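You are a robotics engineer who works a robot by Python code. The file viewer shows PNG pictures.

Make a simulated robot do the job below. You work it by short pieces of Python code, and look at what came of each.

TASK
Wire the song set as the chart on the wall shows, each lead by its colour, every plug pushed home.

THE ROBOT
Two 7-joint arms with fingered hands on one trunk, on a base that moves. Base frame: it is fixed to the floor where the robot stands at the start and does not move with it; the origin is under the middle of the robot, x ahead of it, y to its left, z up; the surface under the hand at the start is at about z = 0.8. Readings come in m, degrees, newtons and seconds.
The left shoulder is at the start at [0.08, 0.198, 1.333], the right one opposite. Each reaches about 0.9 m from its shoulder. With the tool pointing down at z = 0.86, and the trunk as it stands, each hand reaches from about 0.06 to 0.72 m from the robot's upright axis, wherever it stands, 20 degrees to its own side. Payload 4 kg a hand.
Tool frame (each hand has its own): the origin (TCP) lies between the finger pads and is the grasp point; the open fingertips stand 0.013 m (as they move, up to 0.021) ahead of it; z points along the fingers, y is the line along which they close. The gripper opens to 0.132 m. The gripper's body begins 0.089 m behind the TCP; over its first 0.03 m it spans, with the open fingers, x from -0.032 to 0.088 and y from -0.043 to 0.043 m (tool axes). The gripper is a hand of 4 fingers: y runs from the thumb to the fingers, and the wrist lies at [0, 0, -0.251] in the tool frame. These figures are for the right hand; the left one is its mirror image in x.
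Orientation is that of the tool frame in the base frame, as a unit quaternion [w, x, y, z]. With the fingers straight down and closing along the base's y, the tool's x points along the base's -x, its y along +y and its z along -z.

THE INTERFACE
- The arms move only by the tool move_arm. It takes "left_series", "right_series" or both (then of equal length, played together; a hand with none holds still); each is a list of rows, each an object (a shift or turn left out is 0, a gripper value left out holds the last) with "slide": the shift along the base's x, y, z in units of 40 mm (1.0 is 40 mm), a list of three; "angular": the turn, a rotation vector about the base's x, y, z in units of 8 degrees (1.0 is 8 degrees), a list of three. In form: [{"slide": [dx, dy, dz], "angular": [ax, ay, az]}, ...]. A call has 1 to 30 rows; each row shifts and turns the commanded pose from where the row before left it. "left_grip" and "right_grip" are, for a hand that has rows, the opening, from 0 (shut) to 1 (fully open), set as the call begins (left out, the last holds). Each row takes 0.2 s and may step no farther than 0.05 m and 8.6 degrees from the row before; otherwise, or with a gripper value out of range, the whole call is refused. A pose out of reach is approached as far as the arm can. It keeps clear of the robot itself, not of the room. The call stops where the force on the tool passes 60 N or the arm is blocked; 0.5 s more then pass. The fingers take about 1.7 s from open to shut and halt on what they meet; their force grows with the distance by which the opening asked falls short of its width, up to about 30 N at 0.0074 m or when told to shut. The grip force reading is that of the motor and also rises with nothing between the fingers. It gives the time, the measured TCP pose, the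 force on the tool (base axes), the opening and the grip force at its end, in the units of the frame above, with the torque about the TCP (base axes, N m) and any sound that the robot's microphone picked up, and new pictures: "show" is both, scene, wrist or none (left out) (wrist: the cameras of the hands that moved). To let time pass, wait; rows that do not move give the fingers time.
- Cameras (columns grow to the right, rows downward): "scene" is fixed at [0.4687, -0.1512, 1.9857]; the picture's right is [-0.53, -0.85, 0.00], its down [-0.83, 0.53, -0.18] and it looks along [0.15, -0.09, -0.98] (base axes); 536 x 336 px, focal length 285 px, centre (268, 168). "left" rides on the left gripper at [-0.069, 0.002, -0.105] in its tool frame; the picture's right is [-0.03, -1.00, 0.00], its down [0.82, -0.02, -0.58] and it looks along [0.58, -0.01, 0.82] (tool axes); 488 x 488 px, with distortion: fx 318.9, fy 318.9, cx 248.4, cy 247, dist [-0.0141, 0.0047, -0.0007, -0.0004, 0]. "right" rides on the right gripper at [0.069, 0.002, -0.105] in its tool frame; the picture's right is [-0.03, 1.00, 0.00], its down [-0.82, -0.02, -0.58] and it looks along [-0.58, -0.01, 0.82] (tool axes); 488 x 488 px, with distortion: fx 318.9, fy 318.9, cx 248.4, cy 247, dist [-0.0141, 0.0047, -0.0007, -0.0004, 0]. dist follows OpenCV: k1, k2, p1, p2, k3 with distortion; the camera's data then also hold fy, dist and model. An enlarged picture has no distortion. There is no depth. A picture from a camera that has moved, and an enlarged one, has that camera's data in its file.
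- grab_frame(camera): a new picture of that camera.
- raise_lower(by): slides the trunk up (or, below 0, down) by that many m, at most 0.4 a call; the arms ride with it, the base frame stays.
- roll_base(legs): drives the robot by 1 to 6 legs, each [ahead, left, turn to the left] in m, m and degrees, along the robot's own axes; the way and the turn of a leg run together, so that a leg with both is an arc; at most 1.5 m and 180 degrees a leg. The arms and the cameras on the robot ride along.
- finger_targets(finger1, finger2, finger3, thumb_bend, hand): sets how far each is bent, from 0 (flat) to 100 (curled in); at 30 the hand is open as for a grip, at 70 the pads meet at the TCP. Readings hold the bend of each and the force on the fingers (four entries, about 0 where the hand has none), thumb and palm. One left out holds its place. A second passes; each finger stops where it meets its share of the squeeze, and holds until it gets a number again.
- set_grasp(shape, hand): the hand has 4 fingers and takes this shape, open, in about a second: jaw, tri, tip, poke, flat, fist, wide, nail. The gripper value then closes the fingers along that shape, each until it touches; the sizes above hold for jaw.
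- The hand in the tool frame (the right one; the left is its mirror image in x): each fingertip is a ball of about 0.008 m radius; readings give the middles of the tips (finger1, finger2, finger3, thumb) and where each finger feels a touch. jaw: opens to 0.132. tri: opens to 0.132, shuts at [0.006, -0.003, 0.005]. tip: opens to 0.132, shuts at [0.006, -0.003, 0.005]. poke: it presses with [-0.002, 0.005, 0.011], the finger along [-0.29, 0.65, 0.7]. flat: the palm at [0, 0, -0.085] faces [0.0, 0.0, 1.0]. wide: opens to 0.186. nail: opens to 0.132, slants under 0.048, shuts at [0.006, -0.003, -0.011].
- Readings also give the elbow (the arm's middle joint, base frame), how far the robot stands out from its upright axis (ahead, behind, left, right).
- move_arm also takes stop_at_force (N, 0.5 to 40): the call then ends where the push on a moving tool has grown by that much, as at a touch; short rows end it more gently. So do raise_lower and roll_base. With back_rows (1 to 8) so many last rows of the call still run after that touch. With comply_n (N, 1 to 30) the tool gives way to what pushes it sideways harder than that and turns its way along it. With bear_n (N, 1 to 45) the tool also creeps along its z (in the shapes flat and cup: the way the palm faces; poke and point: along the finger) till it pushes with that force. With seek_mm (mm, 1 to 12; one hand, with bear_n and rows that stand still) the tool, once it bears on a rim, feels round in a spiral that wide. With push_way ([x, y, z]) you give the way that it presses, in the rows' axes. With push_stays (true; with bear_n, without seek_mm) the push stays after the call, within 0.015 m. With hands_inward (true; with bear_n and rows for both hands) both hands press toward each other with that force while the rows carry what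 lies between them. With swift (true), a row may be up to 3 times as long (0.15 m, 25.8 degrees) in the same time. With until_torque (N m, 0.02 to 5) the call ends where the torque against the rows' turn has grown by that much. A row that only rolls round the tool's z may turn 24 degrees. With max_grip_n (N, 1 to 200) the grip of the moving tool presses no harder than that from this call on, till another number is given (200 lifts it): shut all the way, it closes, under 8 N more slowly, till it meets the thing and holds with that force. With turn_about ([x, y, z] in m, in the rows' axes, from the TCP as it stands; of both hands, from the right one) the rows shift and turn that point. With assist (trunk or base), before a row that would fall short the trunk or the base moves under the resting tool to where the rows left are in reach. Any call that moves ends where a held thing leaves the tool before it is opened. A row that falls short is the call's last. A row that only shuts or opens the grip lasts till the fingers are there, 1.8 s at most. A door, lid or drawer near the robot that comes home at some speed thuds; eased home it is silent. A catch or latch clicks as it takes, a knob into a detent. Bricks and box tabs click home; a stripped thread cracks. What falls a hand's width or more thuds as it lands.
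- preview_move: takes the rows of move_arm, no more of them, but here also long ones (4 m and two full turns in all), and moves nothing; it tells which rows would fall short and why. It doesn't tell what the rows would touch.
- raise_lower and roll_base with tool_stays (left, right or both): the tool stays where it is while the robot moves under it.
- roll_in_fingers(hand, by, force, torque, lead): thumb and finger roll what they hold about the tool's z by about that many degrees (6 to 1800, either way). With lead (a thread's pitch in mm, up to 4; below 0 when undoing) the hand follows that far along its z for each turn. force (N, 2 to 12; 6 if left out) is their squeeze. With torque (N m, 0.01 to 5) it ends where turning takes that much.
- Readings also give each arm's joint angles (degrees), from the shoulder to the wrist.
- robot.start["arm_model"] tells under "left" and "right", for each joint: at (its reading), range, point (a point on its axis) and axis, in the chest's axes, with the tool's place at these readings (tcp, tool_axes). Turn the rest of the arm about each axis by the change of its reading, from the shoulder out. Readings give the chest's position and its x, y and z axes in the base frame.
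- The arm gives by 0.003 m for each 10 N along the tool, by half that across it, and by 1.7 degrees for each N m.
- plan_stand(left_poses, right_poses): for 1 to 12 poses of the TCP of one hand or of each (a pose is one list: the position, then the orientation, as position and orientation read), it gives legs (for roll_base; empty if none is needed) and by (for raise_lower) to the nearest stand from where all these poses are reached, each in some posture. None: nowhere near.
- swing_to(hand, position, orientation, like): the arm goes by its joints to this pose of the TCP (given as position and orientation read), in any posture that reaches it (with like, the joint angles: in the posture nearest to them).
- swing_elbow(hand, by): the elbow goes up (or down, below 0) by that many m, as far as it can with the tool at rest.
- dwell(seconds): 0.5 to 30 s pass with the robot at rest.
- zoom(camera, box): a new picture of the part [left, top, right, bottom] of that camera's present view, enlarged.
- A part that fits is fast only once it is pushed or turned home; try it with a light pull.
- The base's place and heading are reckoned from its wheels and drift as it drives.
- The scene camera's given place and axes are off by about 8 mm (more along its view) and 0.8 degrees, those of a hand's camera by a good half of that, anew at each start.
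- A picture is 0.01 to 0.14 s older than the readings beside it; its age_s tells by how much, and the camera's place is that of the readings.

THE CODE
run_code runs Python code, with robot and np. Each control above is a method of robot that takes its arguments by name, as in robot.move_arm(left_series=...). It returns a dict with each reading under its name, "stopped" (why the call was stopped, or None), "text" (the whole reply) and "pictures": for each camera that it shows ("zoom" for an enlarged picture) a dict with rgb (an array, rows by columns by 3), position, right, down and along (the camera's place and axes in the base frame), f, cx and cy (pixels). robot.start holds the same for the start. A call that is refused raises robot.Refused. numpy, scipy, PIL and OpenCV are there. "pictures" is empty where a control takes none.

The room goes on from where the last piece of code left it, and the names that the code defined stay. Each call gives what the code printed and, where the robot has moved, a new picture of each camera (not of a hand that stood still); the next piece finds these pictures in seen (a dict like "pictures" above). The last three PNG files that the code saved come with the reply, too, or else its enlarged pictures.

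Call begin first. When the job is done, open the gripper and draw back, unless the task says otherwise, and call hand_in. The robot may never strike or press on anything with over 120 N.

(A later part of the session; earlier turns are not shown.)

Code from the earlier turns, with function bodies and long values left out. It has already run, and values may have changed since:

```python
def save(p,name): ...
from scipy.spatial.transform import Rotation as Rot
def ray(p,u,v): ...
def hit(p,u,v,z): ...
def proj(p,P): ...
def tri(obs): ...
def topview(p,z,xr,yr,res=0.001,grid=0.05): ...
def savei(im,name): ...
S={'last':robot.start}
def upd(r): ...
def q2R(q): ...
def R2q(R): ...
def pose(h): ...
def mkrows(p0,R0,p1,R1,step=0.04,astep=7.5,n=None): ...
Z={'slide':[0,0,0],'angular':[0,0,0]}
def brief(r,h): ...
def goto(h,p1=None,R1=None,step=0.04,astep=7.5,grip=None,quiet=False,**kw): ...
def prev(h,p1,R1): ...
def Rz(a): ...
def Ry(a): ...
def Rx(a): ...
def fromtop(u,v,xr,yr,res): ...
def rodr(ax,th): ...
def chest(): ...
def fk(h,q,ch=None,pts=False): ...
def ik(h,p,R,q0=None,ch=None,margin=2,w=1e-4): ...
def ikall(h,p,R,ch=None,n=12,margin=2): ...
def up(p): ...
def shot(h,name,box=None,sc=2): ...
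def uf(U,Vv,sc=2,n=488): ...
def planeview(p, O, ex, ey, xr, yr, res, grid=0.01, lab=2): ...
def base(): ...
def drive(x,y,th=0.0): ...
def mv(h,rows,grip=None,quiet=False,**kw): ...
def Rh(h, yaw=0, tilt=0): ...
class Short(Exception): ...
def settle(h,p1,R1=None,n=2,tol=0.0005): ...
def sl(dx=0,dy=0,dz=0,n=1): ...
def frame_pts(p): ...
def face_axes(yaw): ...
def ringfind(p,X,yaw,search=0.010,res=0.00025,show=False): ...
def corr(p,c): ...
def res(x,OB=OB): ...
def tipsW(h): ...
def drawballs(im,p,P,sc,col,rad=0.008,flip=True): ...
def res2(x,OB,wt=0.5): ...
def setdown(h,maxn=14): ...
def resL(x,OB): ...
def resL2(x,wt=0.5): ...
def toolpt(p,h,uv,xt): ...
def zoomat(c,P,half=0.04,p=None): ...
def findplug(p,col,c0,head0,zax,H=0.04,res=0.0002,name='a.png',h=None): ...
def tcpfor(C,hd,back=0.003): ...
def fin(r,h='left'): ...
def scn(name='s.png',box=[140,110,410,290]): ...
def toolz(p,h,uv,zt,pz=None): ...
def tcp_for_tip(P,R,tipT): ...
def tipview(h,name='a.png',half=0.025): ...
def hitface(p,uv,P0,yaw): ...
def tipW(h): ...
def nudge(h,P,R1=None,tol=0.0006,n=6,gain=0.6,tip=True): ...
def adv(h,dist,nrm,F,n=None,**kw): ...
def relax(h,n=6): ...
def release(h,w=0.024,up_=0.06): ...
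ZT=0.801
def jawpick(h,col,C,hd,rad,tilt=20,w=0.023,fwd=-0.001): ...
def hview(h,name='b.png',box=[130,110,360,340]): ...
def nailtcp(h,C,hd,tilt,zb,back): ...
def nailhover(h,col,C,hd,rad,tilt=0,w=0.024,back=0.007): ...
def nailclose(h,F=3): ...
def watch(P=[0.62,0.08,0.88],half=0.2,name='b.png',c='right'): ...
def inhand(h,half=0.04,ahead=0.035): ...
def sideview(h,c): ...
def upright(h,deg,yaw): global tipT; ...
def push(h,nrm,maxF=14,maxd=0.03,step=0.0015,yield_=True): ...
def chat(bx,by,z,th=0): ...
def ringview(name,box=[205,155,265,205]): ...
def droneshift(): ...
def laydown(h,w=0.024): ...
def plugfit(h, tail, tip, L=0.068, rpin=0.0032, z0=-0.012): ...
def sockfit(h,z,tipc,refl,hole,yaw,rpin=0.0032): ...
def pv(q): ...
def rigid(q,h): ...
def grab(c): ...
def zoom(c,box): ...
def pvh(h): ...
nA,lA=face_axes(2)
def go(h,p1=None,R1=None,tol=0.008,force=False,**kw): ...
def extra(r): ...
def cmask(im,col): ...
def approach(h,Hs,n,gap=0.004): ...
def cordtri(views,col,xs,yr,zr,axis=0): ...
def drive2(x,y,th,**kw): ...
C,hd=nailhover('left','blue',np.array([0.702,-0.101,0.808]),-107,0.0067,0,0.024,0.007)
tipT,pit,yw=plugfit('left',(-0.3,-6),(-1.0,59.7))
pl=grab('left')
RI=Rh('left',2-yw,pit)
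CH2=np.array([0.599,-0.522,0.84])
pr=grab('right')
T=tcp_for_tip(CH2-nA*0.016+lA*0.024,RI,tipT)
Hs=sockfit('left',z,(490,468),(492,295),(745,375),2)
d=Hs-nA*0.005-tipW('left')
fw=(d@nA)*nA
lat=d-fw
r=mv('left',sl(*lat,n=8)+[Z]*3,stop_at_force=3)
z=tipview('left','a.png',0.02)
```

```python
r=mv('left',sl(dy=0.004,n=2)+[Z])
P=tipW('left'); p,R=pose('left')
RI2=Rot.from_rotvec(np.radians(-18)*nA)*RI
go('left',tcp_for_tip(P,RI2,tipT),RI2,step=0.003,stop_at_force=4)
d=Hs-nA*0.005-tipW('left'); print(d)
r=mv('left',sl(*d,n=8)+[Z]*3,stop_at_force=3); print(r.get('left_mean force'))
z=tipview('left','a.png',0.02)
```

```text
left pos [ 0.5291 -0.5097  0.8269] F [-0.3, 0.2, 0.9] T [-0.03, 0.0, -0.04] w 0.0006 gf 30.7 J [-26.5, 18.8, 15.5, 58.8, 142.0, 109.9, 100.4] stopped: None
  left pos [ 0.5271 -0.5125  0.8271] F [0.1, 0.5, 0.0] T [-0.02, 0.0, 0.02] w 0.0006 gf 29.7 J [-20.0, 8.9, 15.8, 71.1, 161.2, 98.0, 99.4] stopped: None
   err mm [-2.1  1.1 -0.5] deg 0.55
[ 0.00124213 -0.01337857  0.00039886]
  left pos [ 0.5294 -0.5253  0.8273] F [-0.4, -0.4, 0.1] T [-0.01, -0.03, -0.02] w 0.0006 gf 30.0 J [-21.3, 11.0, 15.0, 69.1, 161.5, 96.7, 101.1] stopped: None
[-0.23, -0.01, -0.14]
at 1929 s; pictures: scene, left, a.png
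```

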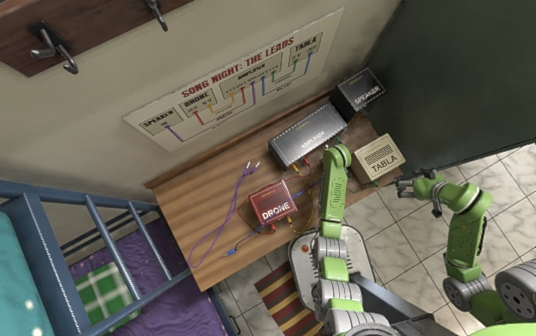

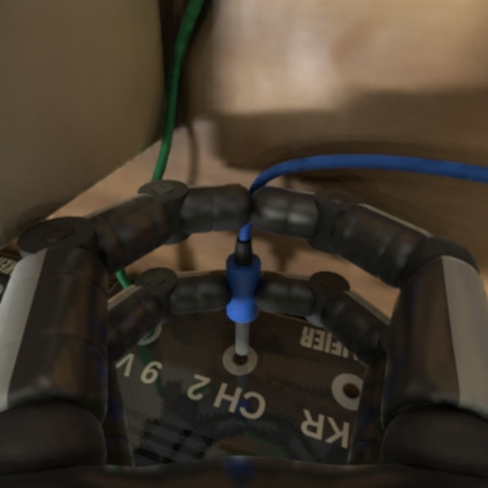

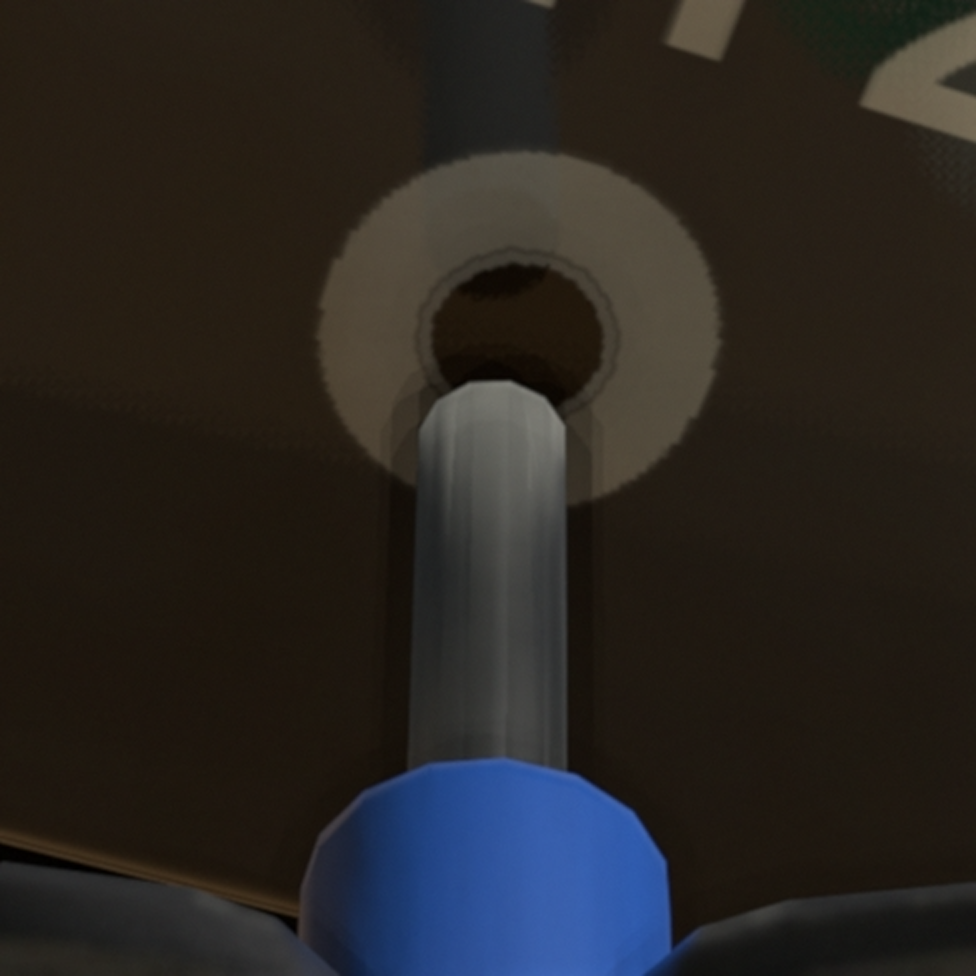

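```python
d=(-lA*np.cos(np.radians(18))+np.array([0,0,np.sin(np.radians(18))]))*0.00105
r=mv('left',sl(*d)+[Z]*2,quiet=True)
r=push('left',nA,maxF=10,maxd=0.018)
print(r['left_joint angles'])
z=tipview('left','a.png',0.03)
```

```text
d 0.6 lat 0.1 z 1.8 [-0.08, 0.04, -0.29] other [-0.6, -0.6, -0.3]
  d 2.0 lat 1.8 z 1.6 [0.04, -0.12, -0.21] other [-0.3, 0.2, 0.3]
  d 3.2 lat 2.0 z 1.2 [-0.36, 0.29, -0.17] other [-0.5, 0.3, -0.4]
  d 6.0 lat 0.1 z 1.3 [-0.48, -0.14, -0.35] other [-0.7, 0.0, -0.3]
  d 7.0 lat 0.5 z 1.4 [0.13, -0.14, -0.48] other [-0.2, 1.0, 0.5]
  d 9.0 lat 1.2 z 0.8 [-0.05, 0.21, -0.48] other [-0.7, -0.6, -0.3]
  d 9.4 lat 0.9 z 1.4 [0.03, 0.0, -0.48] other [-0.9, -1.0, -0.1]
  d 11.7 lat 0.2 z 1.3 [-0.41, -0.22, -0.46] other [0.2, 0.0, 0.6]
  d 12.6 lat 1.5 z 0.5 [-0.73, -0.46, -0.55] other [-0.4, -0.7, 0.2]
  d 15.4 lat 0.1 z 1.2 [-0.56, -0.31, -1.1] other [-0.2, -0.2, -0.2]
  d 15.9 lat 0.2 z 0.7 [-1.99, -0.9, -0.93] other [0.7, -0.4, 0.3]
  d 16.4 lat 0.2 z 0.6 [-3.6, -0.54, -0.86] other [-0.3, -0.1, -1.1]
[-19.9, 14.2, 14.0, 65.8, 162.3, 95.8, 99.9]
at 1938 s; pictures: scene, left, a.png
```

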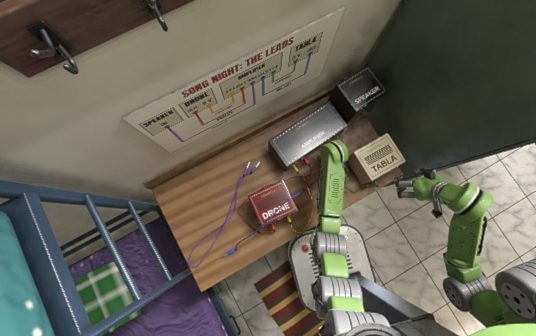

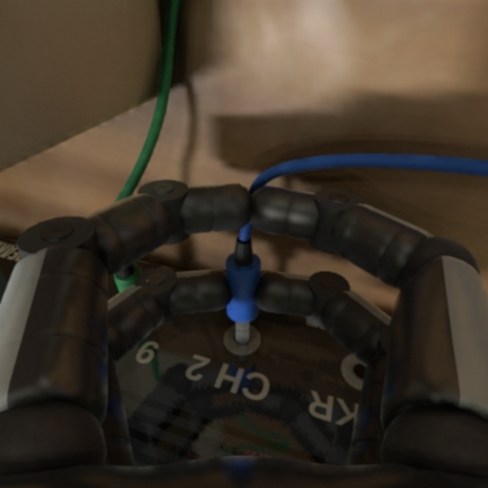

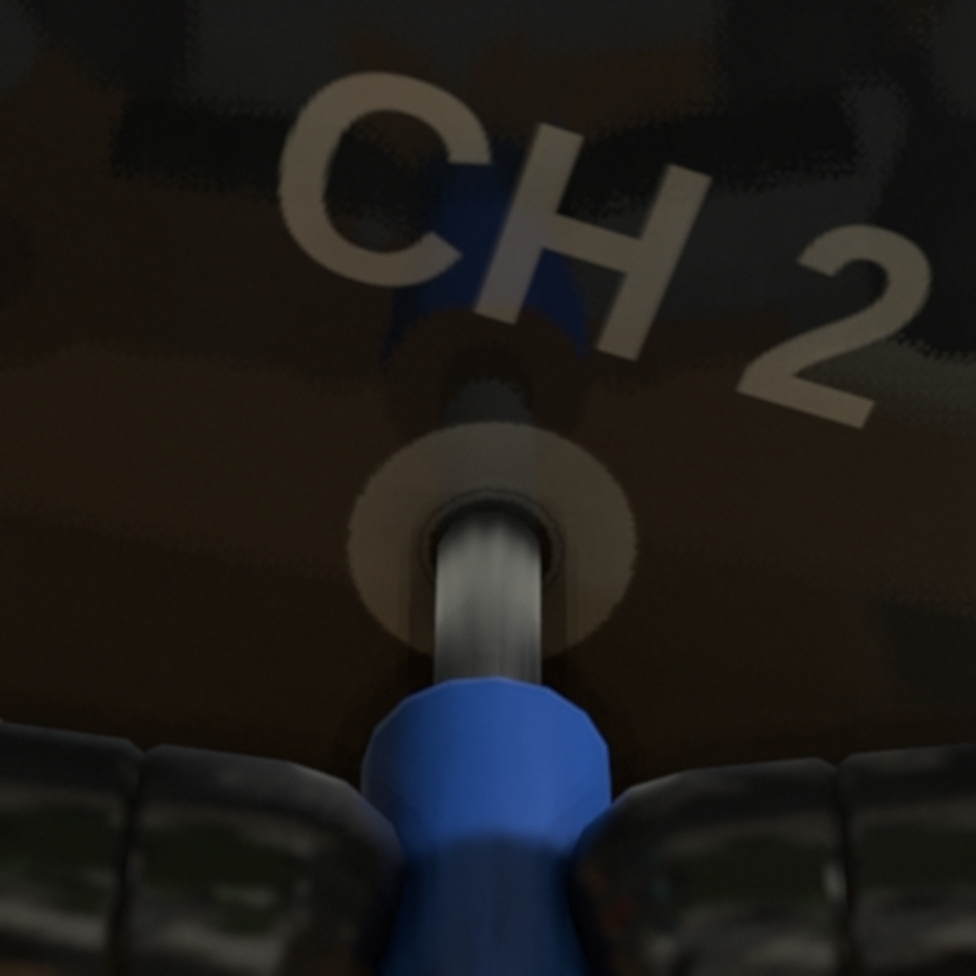

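```python
r=push('left',nA,maxF=15,maxd=0.027)
print(r['left_joint angles'])
z=tipview('left','a.png',0.04)
```

```text
d 0.5 lat 0.9 z 0.8 [-4.95, -0.94, -0.05] other [0.0, 0.7, 0.0]
  d 2.8 lat 1.2 z -0.1 [-6.24, -0.46, 0.06] other [-1.2, -0.4, 0.5]
  d 2.9 lat 0.5 z 0.9 [-6.2, -0.67, 0.83] other [0.1, 0.2, -0.3]
  d 4.4 lat 1.4 z -0.3 [-5.79, -0.59, 0.88] other [0.4, -0.3, -0.1]
  d 6.2 lat 1.0 z 0.1 [-7.51, -0.56, 1.68] other [0.0, 0.8, -0.2]
  d 5.4 lat 0.7 z 0.7 [-8.21, -0.14, 1.42] other [0.5, -0.3, -0.1]
  d 5.7 lat 1.0 z 0.7 [-8.94, -1.27, 0.96] other [-0.4, 0.6, 0.3]
  d 8.5 lat 0.9 z 0.7 [-11.99, -0.24, 2.42] other [-0.2, -1.0, 0.2]
  d 9.2 lat -0.3 z 1.4 [-12.28, -0.49, 1.25] other [-0.1, 0.1, -0.4]
  d 9.9 lat 0.3 z 1.5 [-13.64, -0.74, 1.5] other [0.4, -0.8, 0.5]
  d 13.3 lat 0.7 z 1.4 [-11.97, -0.93, 1.48] other [-1.1, 0.2, 0.0]
  d 14.6 lat 0.3 z 1.0 [-10.53, -0.2, 1.15] other [-0.3, 0.4, -0.9]
  d 15.4 lat 1.2 z 1.1 [-10.65, -0.73, 1.29] other [-0.2, -0.3, 0.1]
  d 17.3 lat 0.6 z 0.2 [-10.15, -1.18, 0.86] other [0.2, 0.1, -0.3]
   !! heard: snap
  d 19.6 lat 1.5 z 0.5 [-10.0, -0.93, 0.39] other [-0.2, -0.5, 0.0]
  d 20.5 lat 1.3 z 1.5 [-10.46, -0.65, 0.79] other [0.0, -0.7, 0.1]
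  d 20.6 lat 1.3 z 1.5 [-13.41, -0.71, 0.97] other [0.0, 0.0, -0.4]
  d 20.7 lat 1.4 z 1.5 [-15.39, -1.67, 1.68] other [-0.1, -0.9, -0.8]
[-18.1, 18.6, 12.4, 61.3, 163.5, 94.2, 98.4]
at 1951 s; pictures: scene, left, a.png
```

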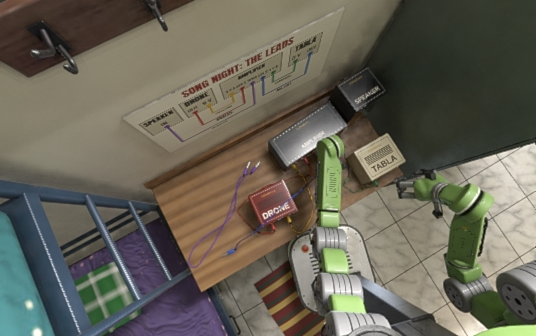

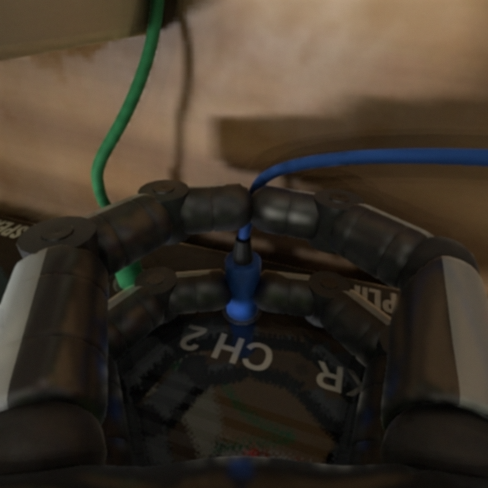

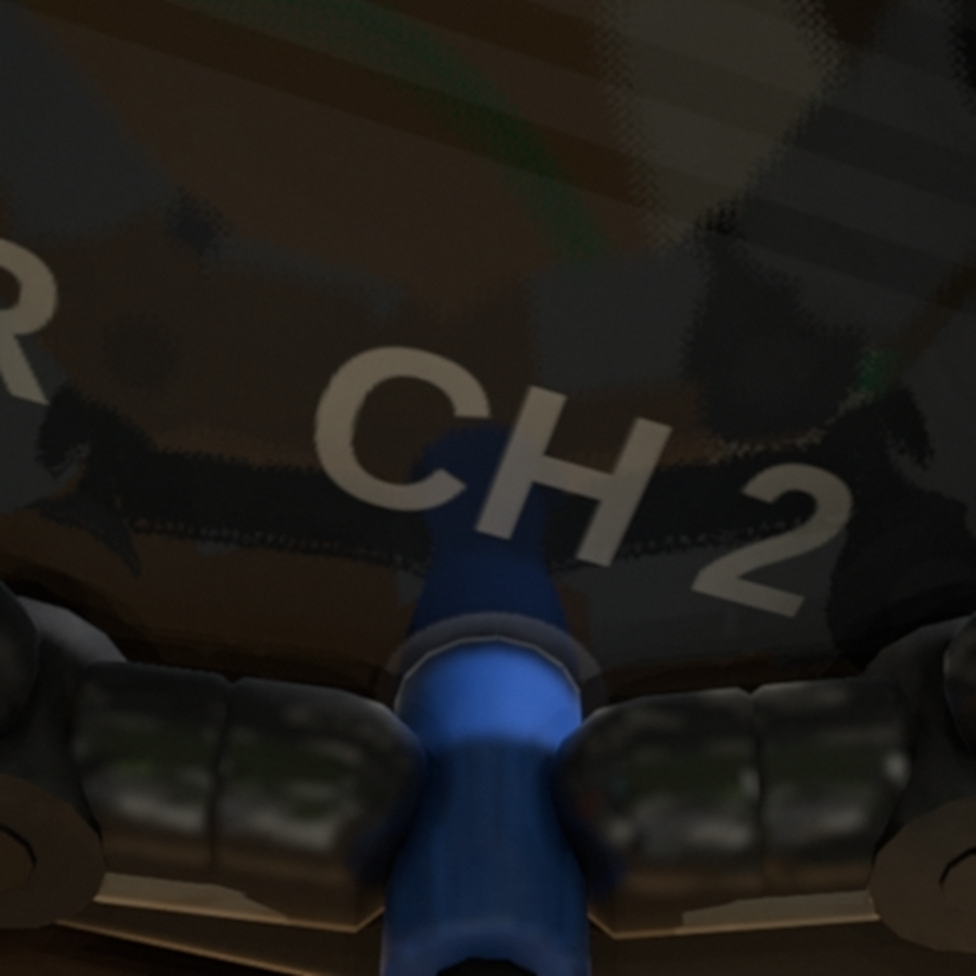

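```python
relax('left')
r=mv('left',[Z]*5,grip=0.019/0.132); fin(r,'left')
u=np.array([0,np.sin(np.radians(16)),np.cos(np.radians(16))])
r=mv('left',sl(*(u*0.025+np.array([-0.002,0,0])),n=5),stop_at_force=4)
assert not r['stopped']
hview('left','a.png',[120,130,370,380])
r=mv('left',sl(*(u*0.07),n=5),stop_at_force=5)
go('left',[0.50,-0.47,1.02],Rh('left',0,0),step=0.015)
watch([0.57,-0.49,0.84],0.12,'b.png','left')
scn('s.png',[200,130,420,290])
```

```text
relax [ 0.6271 -0.5186  0.8415] [-9.65, -1.65, 0.35]
  relax [ 0.6268 -0.5185  0.8417] [-4.4, -0.26, -0.15]
  relax [ 0.6266 -0.5186  0.8418] [-0.92, 0.61, -0.54]
  left pos [ 0.5658 -0.5258  0.8289] F [0.1, 0.1, -0.3] T [0.03, 0.0, 0.03] w 0.02 gf 0.1 J [-18.4, 17.7, 12.9, 62.3, 163.1, 94.6, 98.7] stopped: None
   mean [-0.3, 0.29, -0.08] ff [0.0, 0.0, 0.0, 0.1, 0.1, 0.0] tips [[-0.0185, 0.0179, -0.0107], [0.0173, 0.0179, -0.011], [0.0176, -0.0178, -0.0108], [-0.0178, -0.0164, -0.0111]]
  left pos [ 0.5644 -0.5181  0.8543] F [0.7, -0.5, -0.9] T [0.0, 0.03, 0.03] w 0.0199 gf 0.1 J [-17.9, 15.0, 16.2, 66.4, 160.4, 100.8, 96.4] stopped: None
  left pos [ 0.5652 -0.4981  0.9219] F [-0.6, -0.6, -0.2] T [-0.02, -0.04, 0.0] w 0.0199 gf 0.0 J [-16.0, 10.4, 25.1, 73.8, 152.5, 117.5, 88.7] stopped: None
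  left pos [ 0.4981 -0.4704  1.0191] F [-0.3, -0.8, -0.9] T [0.01, 0.0, -0.02] w 0.0199 gf 0.1 J [-24.0, -0.7, 58.9, 58.9, 111.3, 158.5, 62.9] stopped: None
   err mm [-1.9 -0.4 -0.9] deg 0.7
at 1962 s; pictures: scene, left, a.png, b.png, s.png
```

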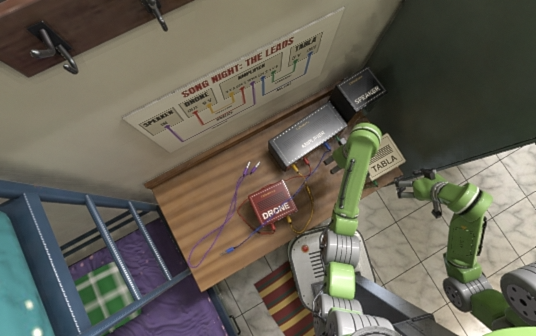

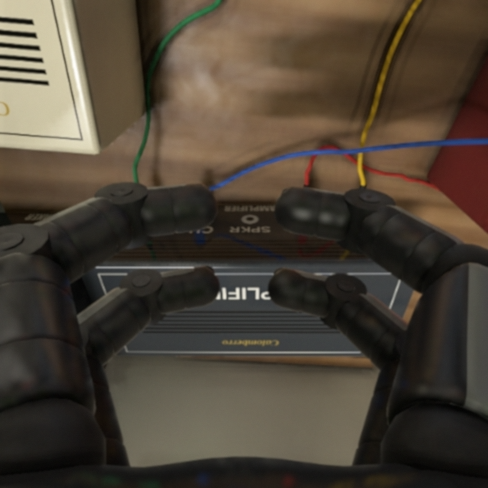

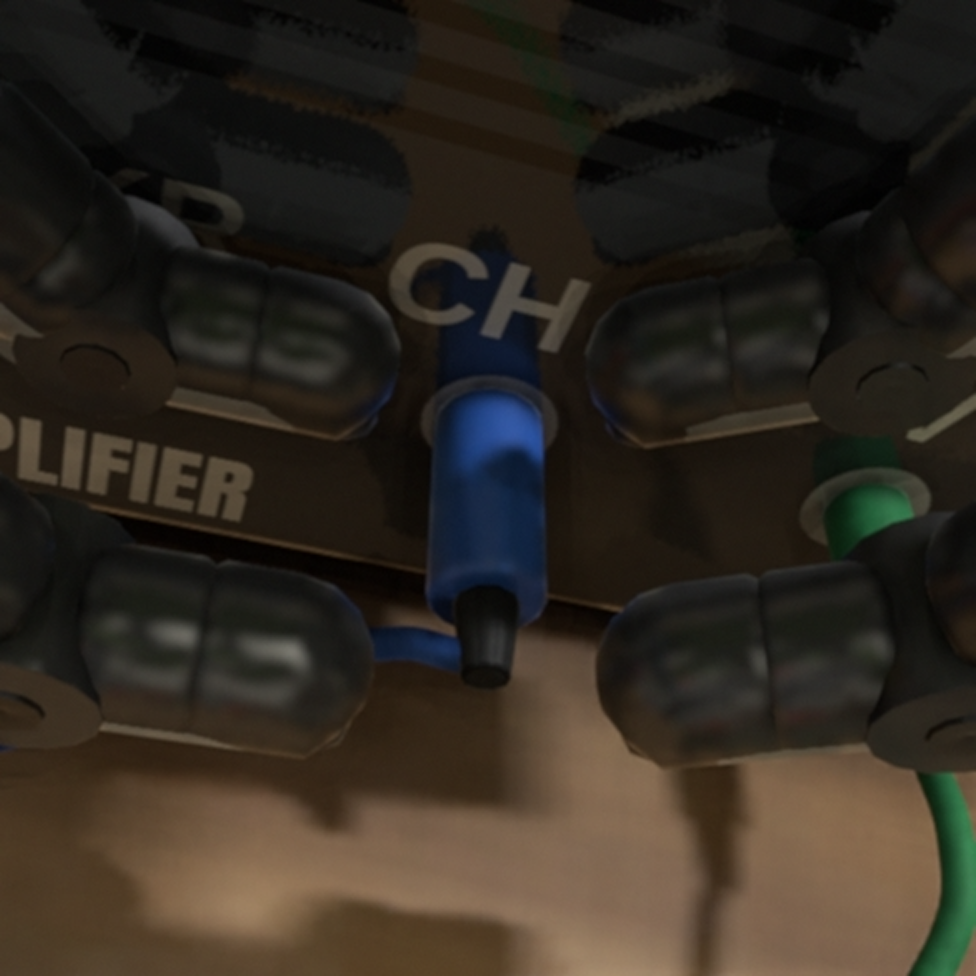

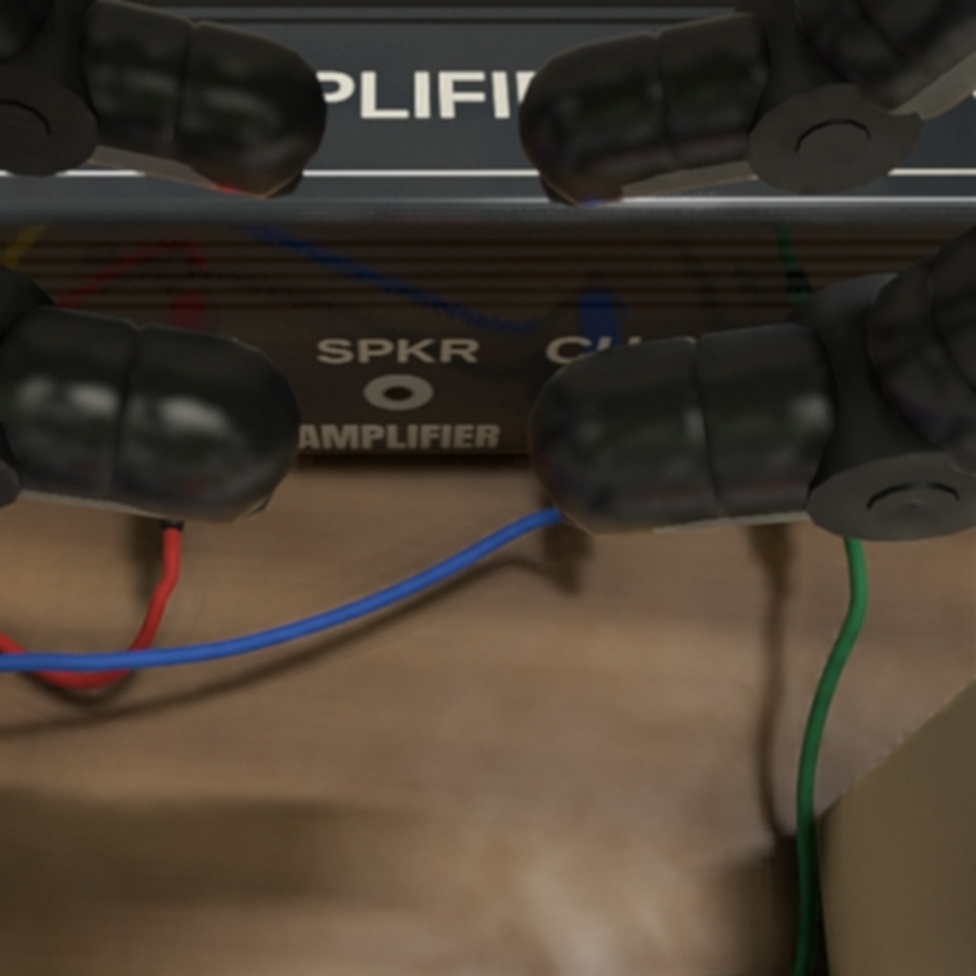

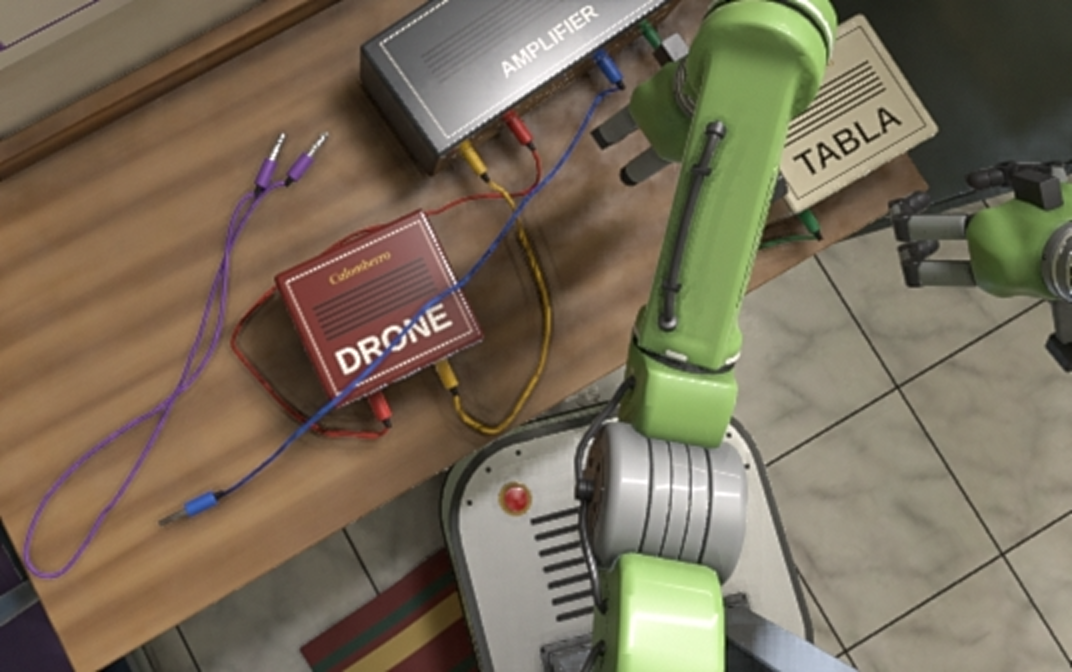

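```python
go('left',[0.47,-0.40,1.12],Rh('left',-10,22),step=0.025)
go('left',[0.45,-0.32,1.30],Rh('left',-18,55),step=0.025)
r=drive2(0.03,-0.33,0)
r=drive2(0.0,-0.12,0)
print(r['chest position'],r['right_elbow'],r['left_elbow'])
sc=scn('s.png',[190,190,310,290])
for P in [[0.43,0.02,0.80],[0.43,0.02,0.9],[0.43,-0.02,1.02]]:
    q,e,a=ik('right',np.array(P),Rh('right',90,0)); print(P,q.round(0),round(e,4),round(a,1))
```

```text
left pos [ 0.4714 -0.4021  1.1196] F [0.0, -0.8, -0.3] T [-0.01, 0.01, -0.02] w 0.0199 gf 0.0 J [-27.8, -32.9, 81.6, 84.6, 101.5, 152.8, 53.6] stopped: None
   err mm [ 1.4 -2.1 -0.4] deg 0.35
  left pos [ 0.4494 -0.3183  1.299 ] F [-1.2, 0.0, 0.1] T [0.02, 0.01, 0.03] w 0.0199 gf 0.2 J [-27.0, -47.6, 83.3, 127.7, 100.9, 142.2, 42.3] stopped: None
   err mm [-0.6  1.7 -1. ] deg 0.18
base [0.0362, -0.3259, -0.0] None [0.4304, -0.1864, 1.2993] [0.4011, -0.5006, 1.0603]
base [-0.0031, -0.1256, 0.0] None [0.3955, 0.0205, 1.2995] [0.3668, -0.2955, 1.0593]
[-0.0026, -0.1224, 1.3907] [0.0253, -0.3274, 1.1173] [0.0809, 0.0703, 1.1637]
[0.43, 0.02, 0.8] [-44.  22.  13.  48. 149. 101.  13.] 0.0 0.0
[0.43, 0.02, 0.9] [-44.  15.  28.  58. 136. 125.  -0.] 0.0 0.0
[0.43, -0.02, 1.02] [-40.   2.  62.  51. 117. 151. -23.] 0.0 0.0
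at 1971 s; pictures: scene, right, left, s.png
```

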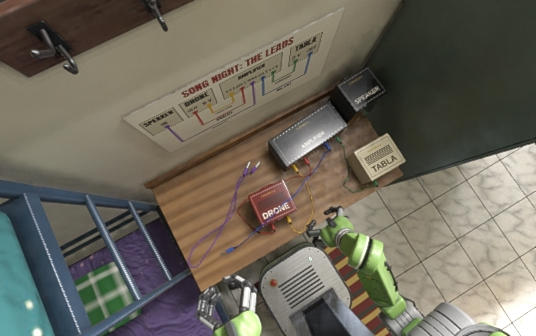

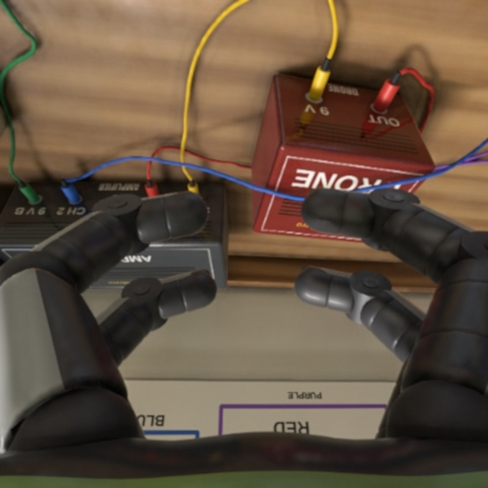

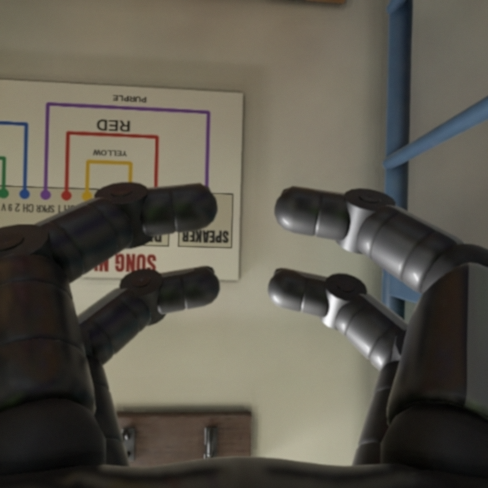

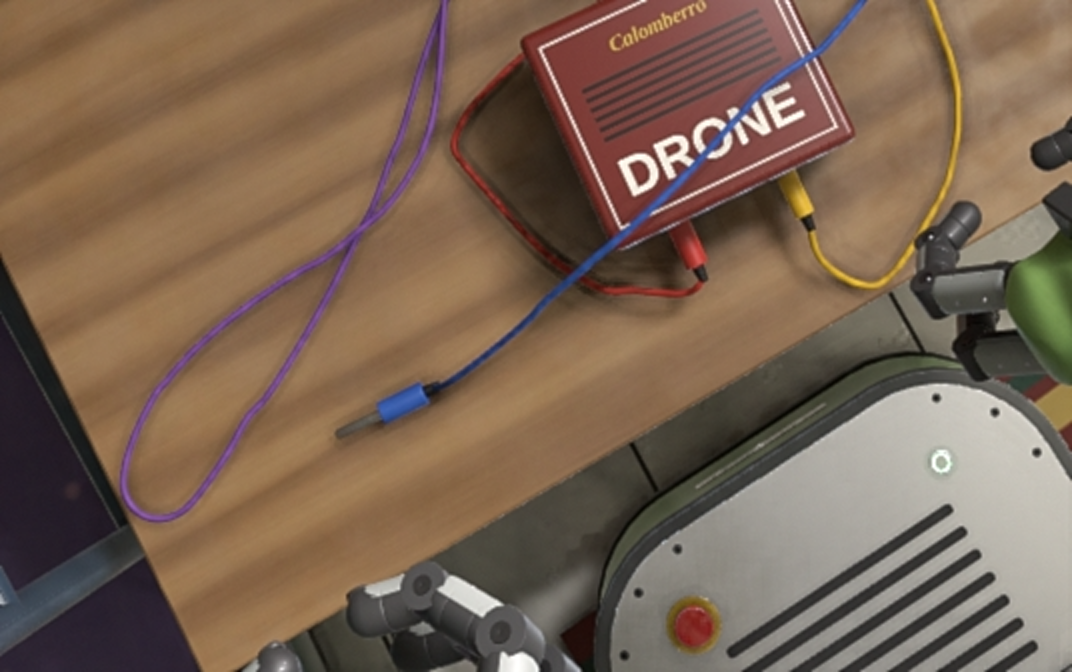

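```python
go('left',[0.46,0.09,1.47],Rh('left',5,75),step=0.02)
print(S['last']['left_elbow'])
tl=hit(sc,(440)/2,(384)/2,0.808); tp=hit(sc,338/2,433/2,0.805); bc=hit(sc,402/2,403/2,0.808)
hd=np.degrees(np.arctan2(*(tp-tl)[[1,0]])); print(tl,tp,bc,hd)
go('right',[0.40,-0.17,1.04],Rh('right',40,10),step=0.025)
go('right',[0.42,-0.02,0.98],Rh('right',hd,0),step=0.025)
watch(bc,0.06,'a.png','right')
```

```text
left pos [0.4596 0.0871 1.4694] F [0.2, 0.3, -0.6] T [0.0, -0.02, 0.03] w 0.0199 gf 0.0 J [-2.6, -8.0, 89.6, 106.7, 111.0, 149.3, 27.5] stopped: None
   err mm [-0.4 -2.9 -0.6] deg 0.31
[0.2216, 0.064, 1.2301]
[0.44515935 0.01624756 0.808     ] [0.45331749 0.08241645 0.805     ] [0.44785486 0.04096428 0.808     ] 82.97132163541158
  right pos [ 0.4028 -0.1696  1.0392] F [0.2, -0.6, 0.7] T [0.02, -0.04, 0.0] w 0.0314 gf 0.0 J [-22.8, -33.2, 72.7, 84.4, 120.1, 152.0, 10.9] stopped: None
   err mm [ 2.8  0.4 -0.8] deg 0.27
  right pos [ 0.4191 -0.0184  0.9802] F [0.5, -0.2, 0.1] T [-0.03, -0.02, 0.0] w 0.0314 gf 0.0 J [-41.8, -1.7, 58.4, 52.8, 125.0, 140.8, -6.1] stopped: None
   err mm [-0.9  1.6  0.2] deg 0.41
at 1978 s; pictures: scene, right, left, a.png
```

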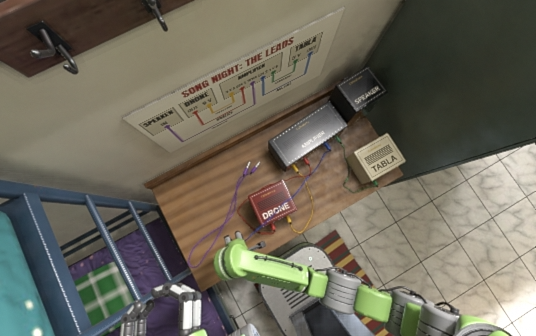

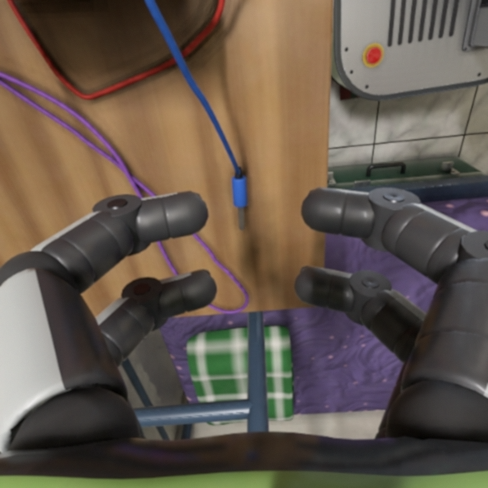

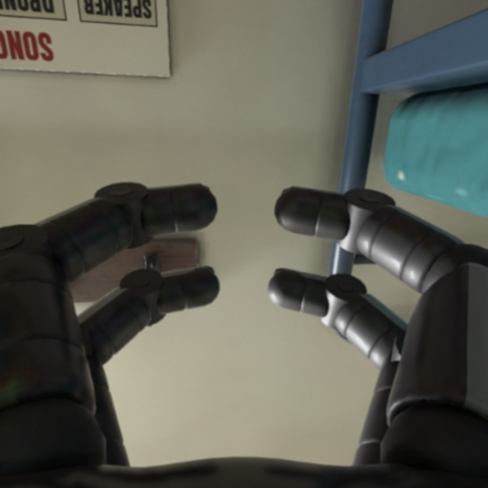

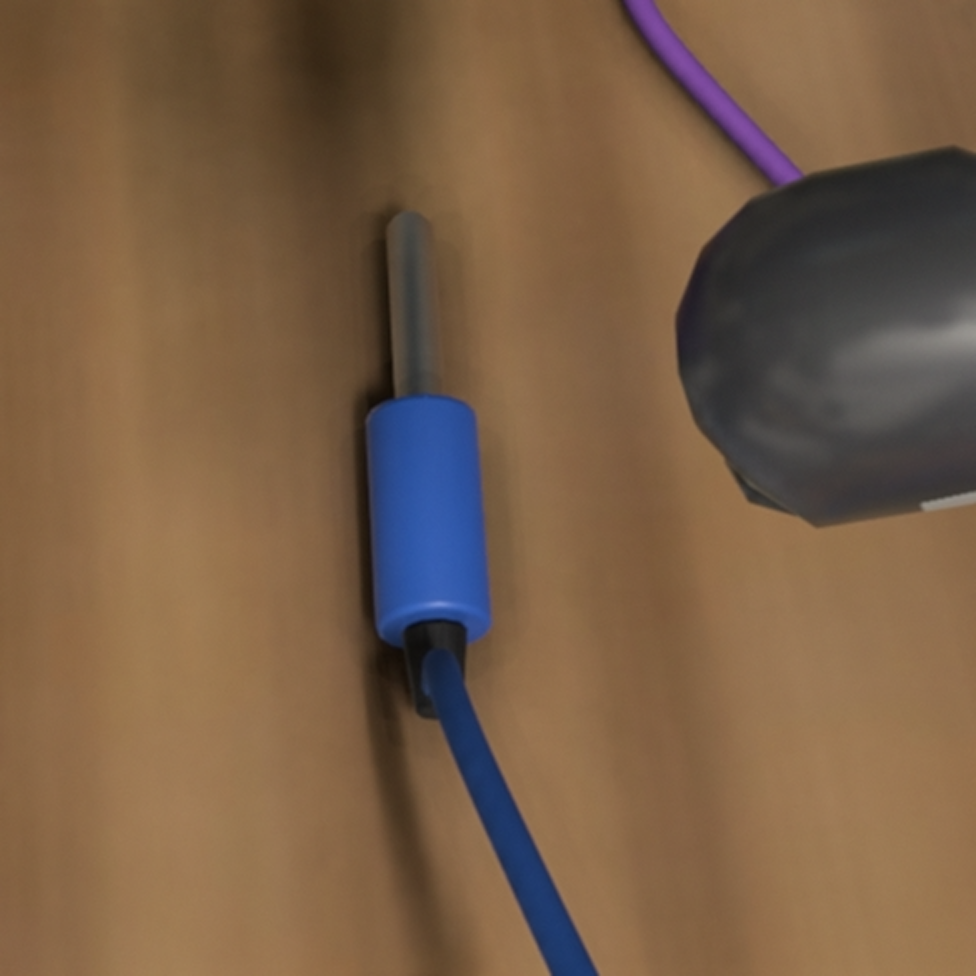

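```python
z=zoomat('right',bc,0.06)
C0=hit(z,*uf(429,520),0.808); print(C0)
C,hd=nailhover('right','blue',C0[:2],84.5,0.0067,0,0.024,0.007)
print(C,hd)
```

```text
[0.44047015 0.03698285 0.808     ]
plug centre [0.4398 0.0397 0.8077] heading 83.1 len 38.0 width 13.4
Traceback (most recent call last):
  File "code213", line 3, in <module>
    C,hd=nailhover('right','blue',C0[:2],84.5,0.0067,0,0.024,0.007)
         ~~~~~~~~~^^^^^^^^^^^^^^^^^^^^^^^^^^^^^^^^^^^^^^^^^^^^^^^^^
  File "code80", line 11, in nailhover
    z=zoomat(h,np.array([C[0],C[1],ZT+rad])); C,hd=findplug(z,col,C,hd,ZT+rad)
                                                   ~~~~~~~~^^^^^^^^^^^^^^^^^^^
Short: bad plug fit
at 1982 s; pictures: scene, right, a.png
```

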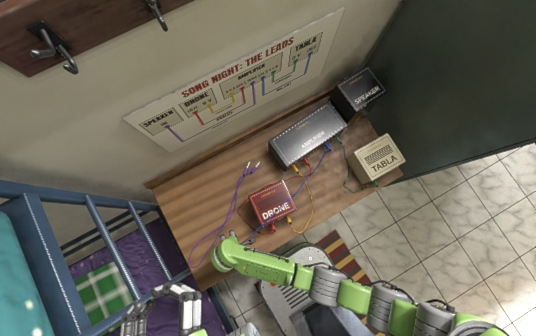

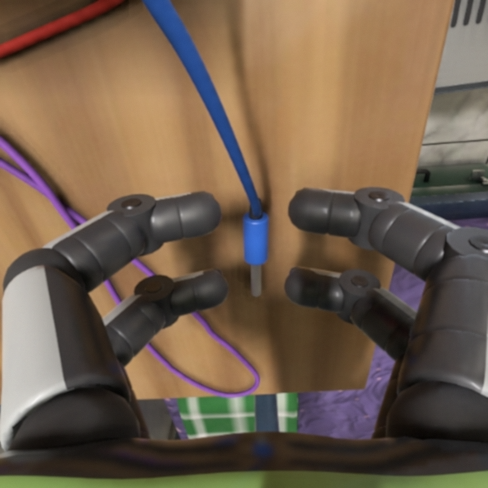

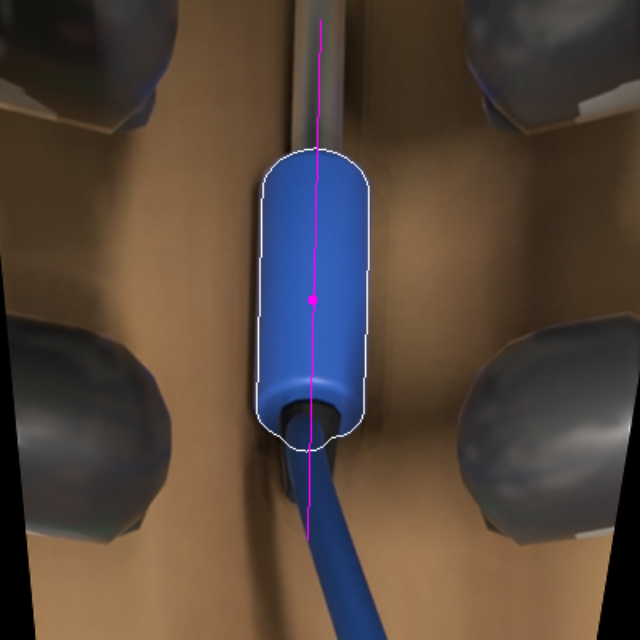

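```python
C=np.array([0.4399,0.0406]); hd=83.1
nudge('right',nailtcp('right',C,hd,0,ZT+0.024,0.007),Rh('right',hd,0),tip=False,tol=0.001)
hview('right','b.png',[120,100,390,370])
```

```text
nudged [0.437  0.0156 0.8133] err [ 0.1 -0.2 -0.7] ang 0.09 n 2 F [1.5, -0.1, -0.3]
at 1984 s; pictures: scene, right, b.png
```

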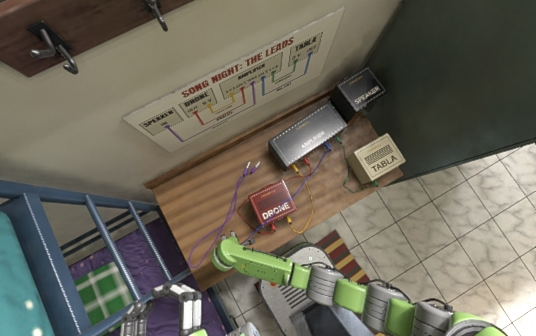

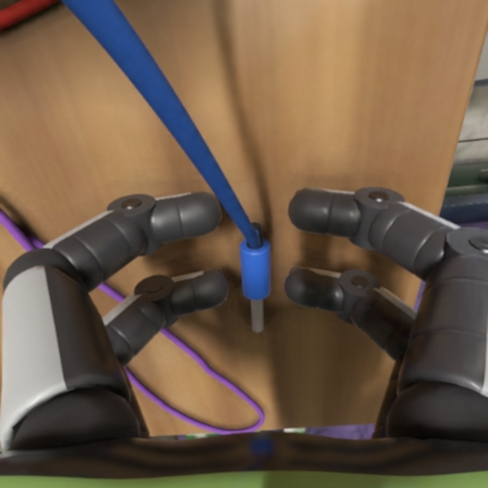

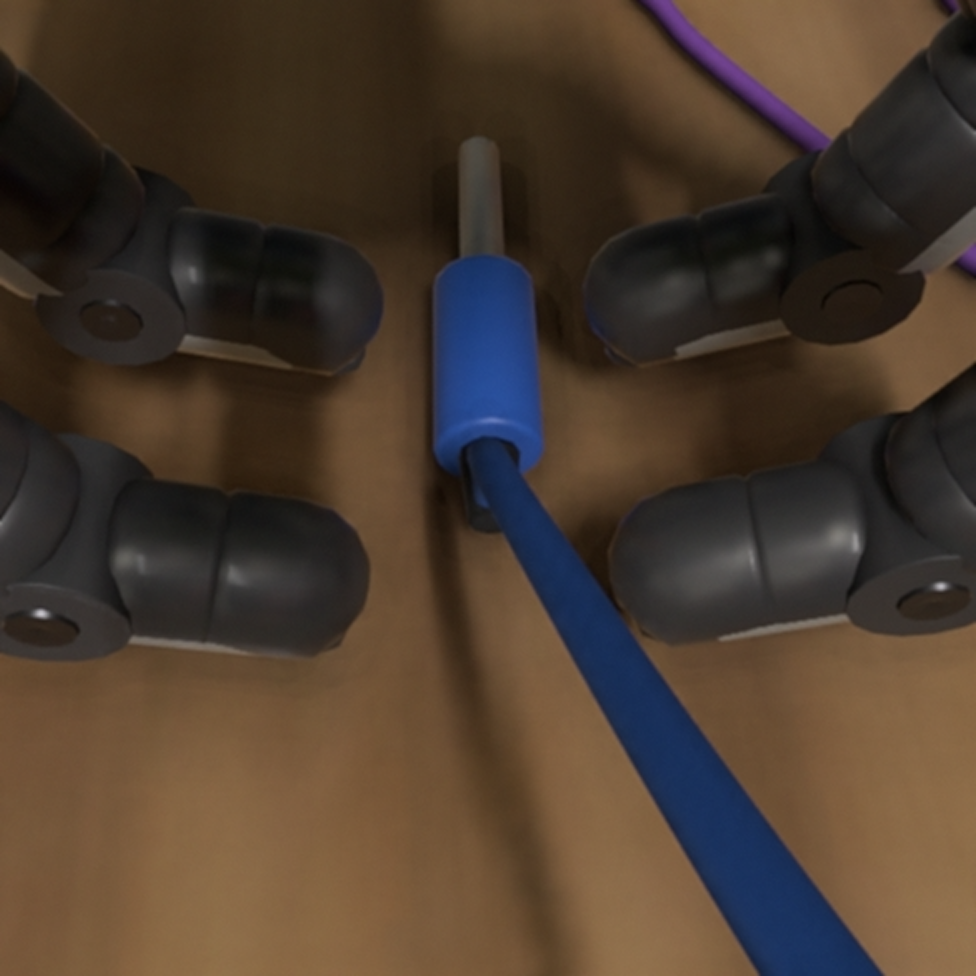

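```python
nailclose('right',3)
inhand('right')
```

```text
!! stopped in row 10 (right hand): the force on the tool changed by as much as was asked; the commanded pose now lies on the row's line, as far along as the tool got
  right pos [0.4376 0.0147 0.7978] F [-0.9, 0.9, 3.2] T [-0.02, 0.02, -0.04] w 0.0222 gf 0.1 J [-43.3, 19.8, 19.6, 45.5, 148.1, 102.4, 18.1] stopped: None
   mean [0.2, 0.27, 2.4] ff [1.0, 0.8, 1.0, 0.0, 0.5, 0.1] tips [[0.0175, 0.0192, -0.0103], [-0.0183, 0.0203, -0.0106], [-0.0182, -0.0196, -0.0104], [0.0179, -0.0197, -0.0108]]
   mean [0.14, -0.03, 2.64] ff [0.0, 3.9, 3.8, 0.0, 0.0, 0.0] tips [[0.0183, 0.0046, -0.0123], [-0.0184, 0.0131, -0.0123], [-0.018, -0.0128, -0.0121], [0.0178, -0.008, -0.0112]]
  right pos [0.4371 0.0156 0.7955] F [-0.5, -0.8, 2.2] T [-0.04, 0.03, -0.03] w 0.0024 gf 29.6 J [-43.3, 20.0, 19.4, 45.3, 148.1, 102.2, 18.2] stopped: None
   mean [0.06, -0.29, 2.67] ff [0.1, 24.5, 24.4, 0.1, 0.1, 0.1] tips [[0.0183, 0.0046, -0.0123], [-0.0171, 0.0099, -0.0133], [-0.0175, -0.0108, -0.0125], [0.0178, -0.0059, -0.0131]]
   !! stopped in row 3 (right hand): the held thing left the tool; the commanded pose is now the measured one
  right pos [0.4369 0.0133 0.8023] F [0.5, -0.2, -0.6] T [0.02, -0.02, 0.02] w 0.0026 gf 29.5 J [-43.3, 18.8, 20.8, 46.5, 147.2, 104.2, 17.3] stopped: stopped in row 3 (right hand): the held thing left the tool; the commanded pose is now the measured one
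   mean None ff [0.0, 24.4, 24.4, 0.0, 0.0, 0.1] tips [[0.0183, 0.0046, -0.0123], [-0.0171, 0.0099, -0.0133], [-0.0175, -0.0108, -0.0125], [0.0175, -0.0064, -0.0118]]
at 1994 s; pictures: scene, right, a.png, b.png
```

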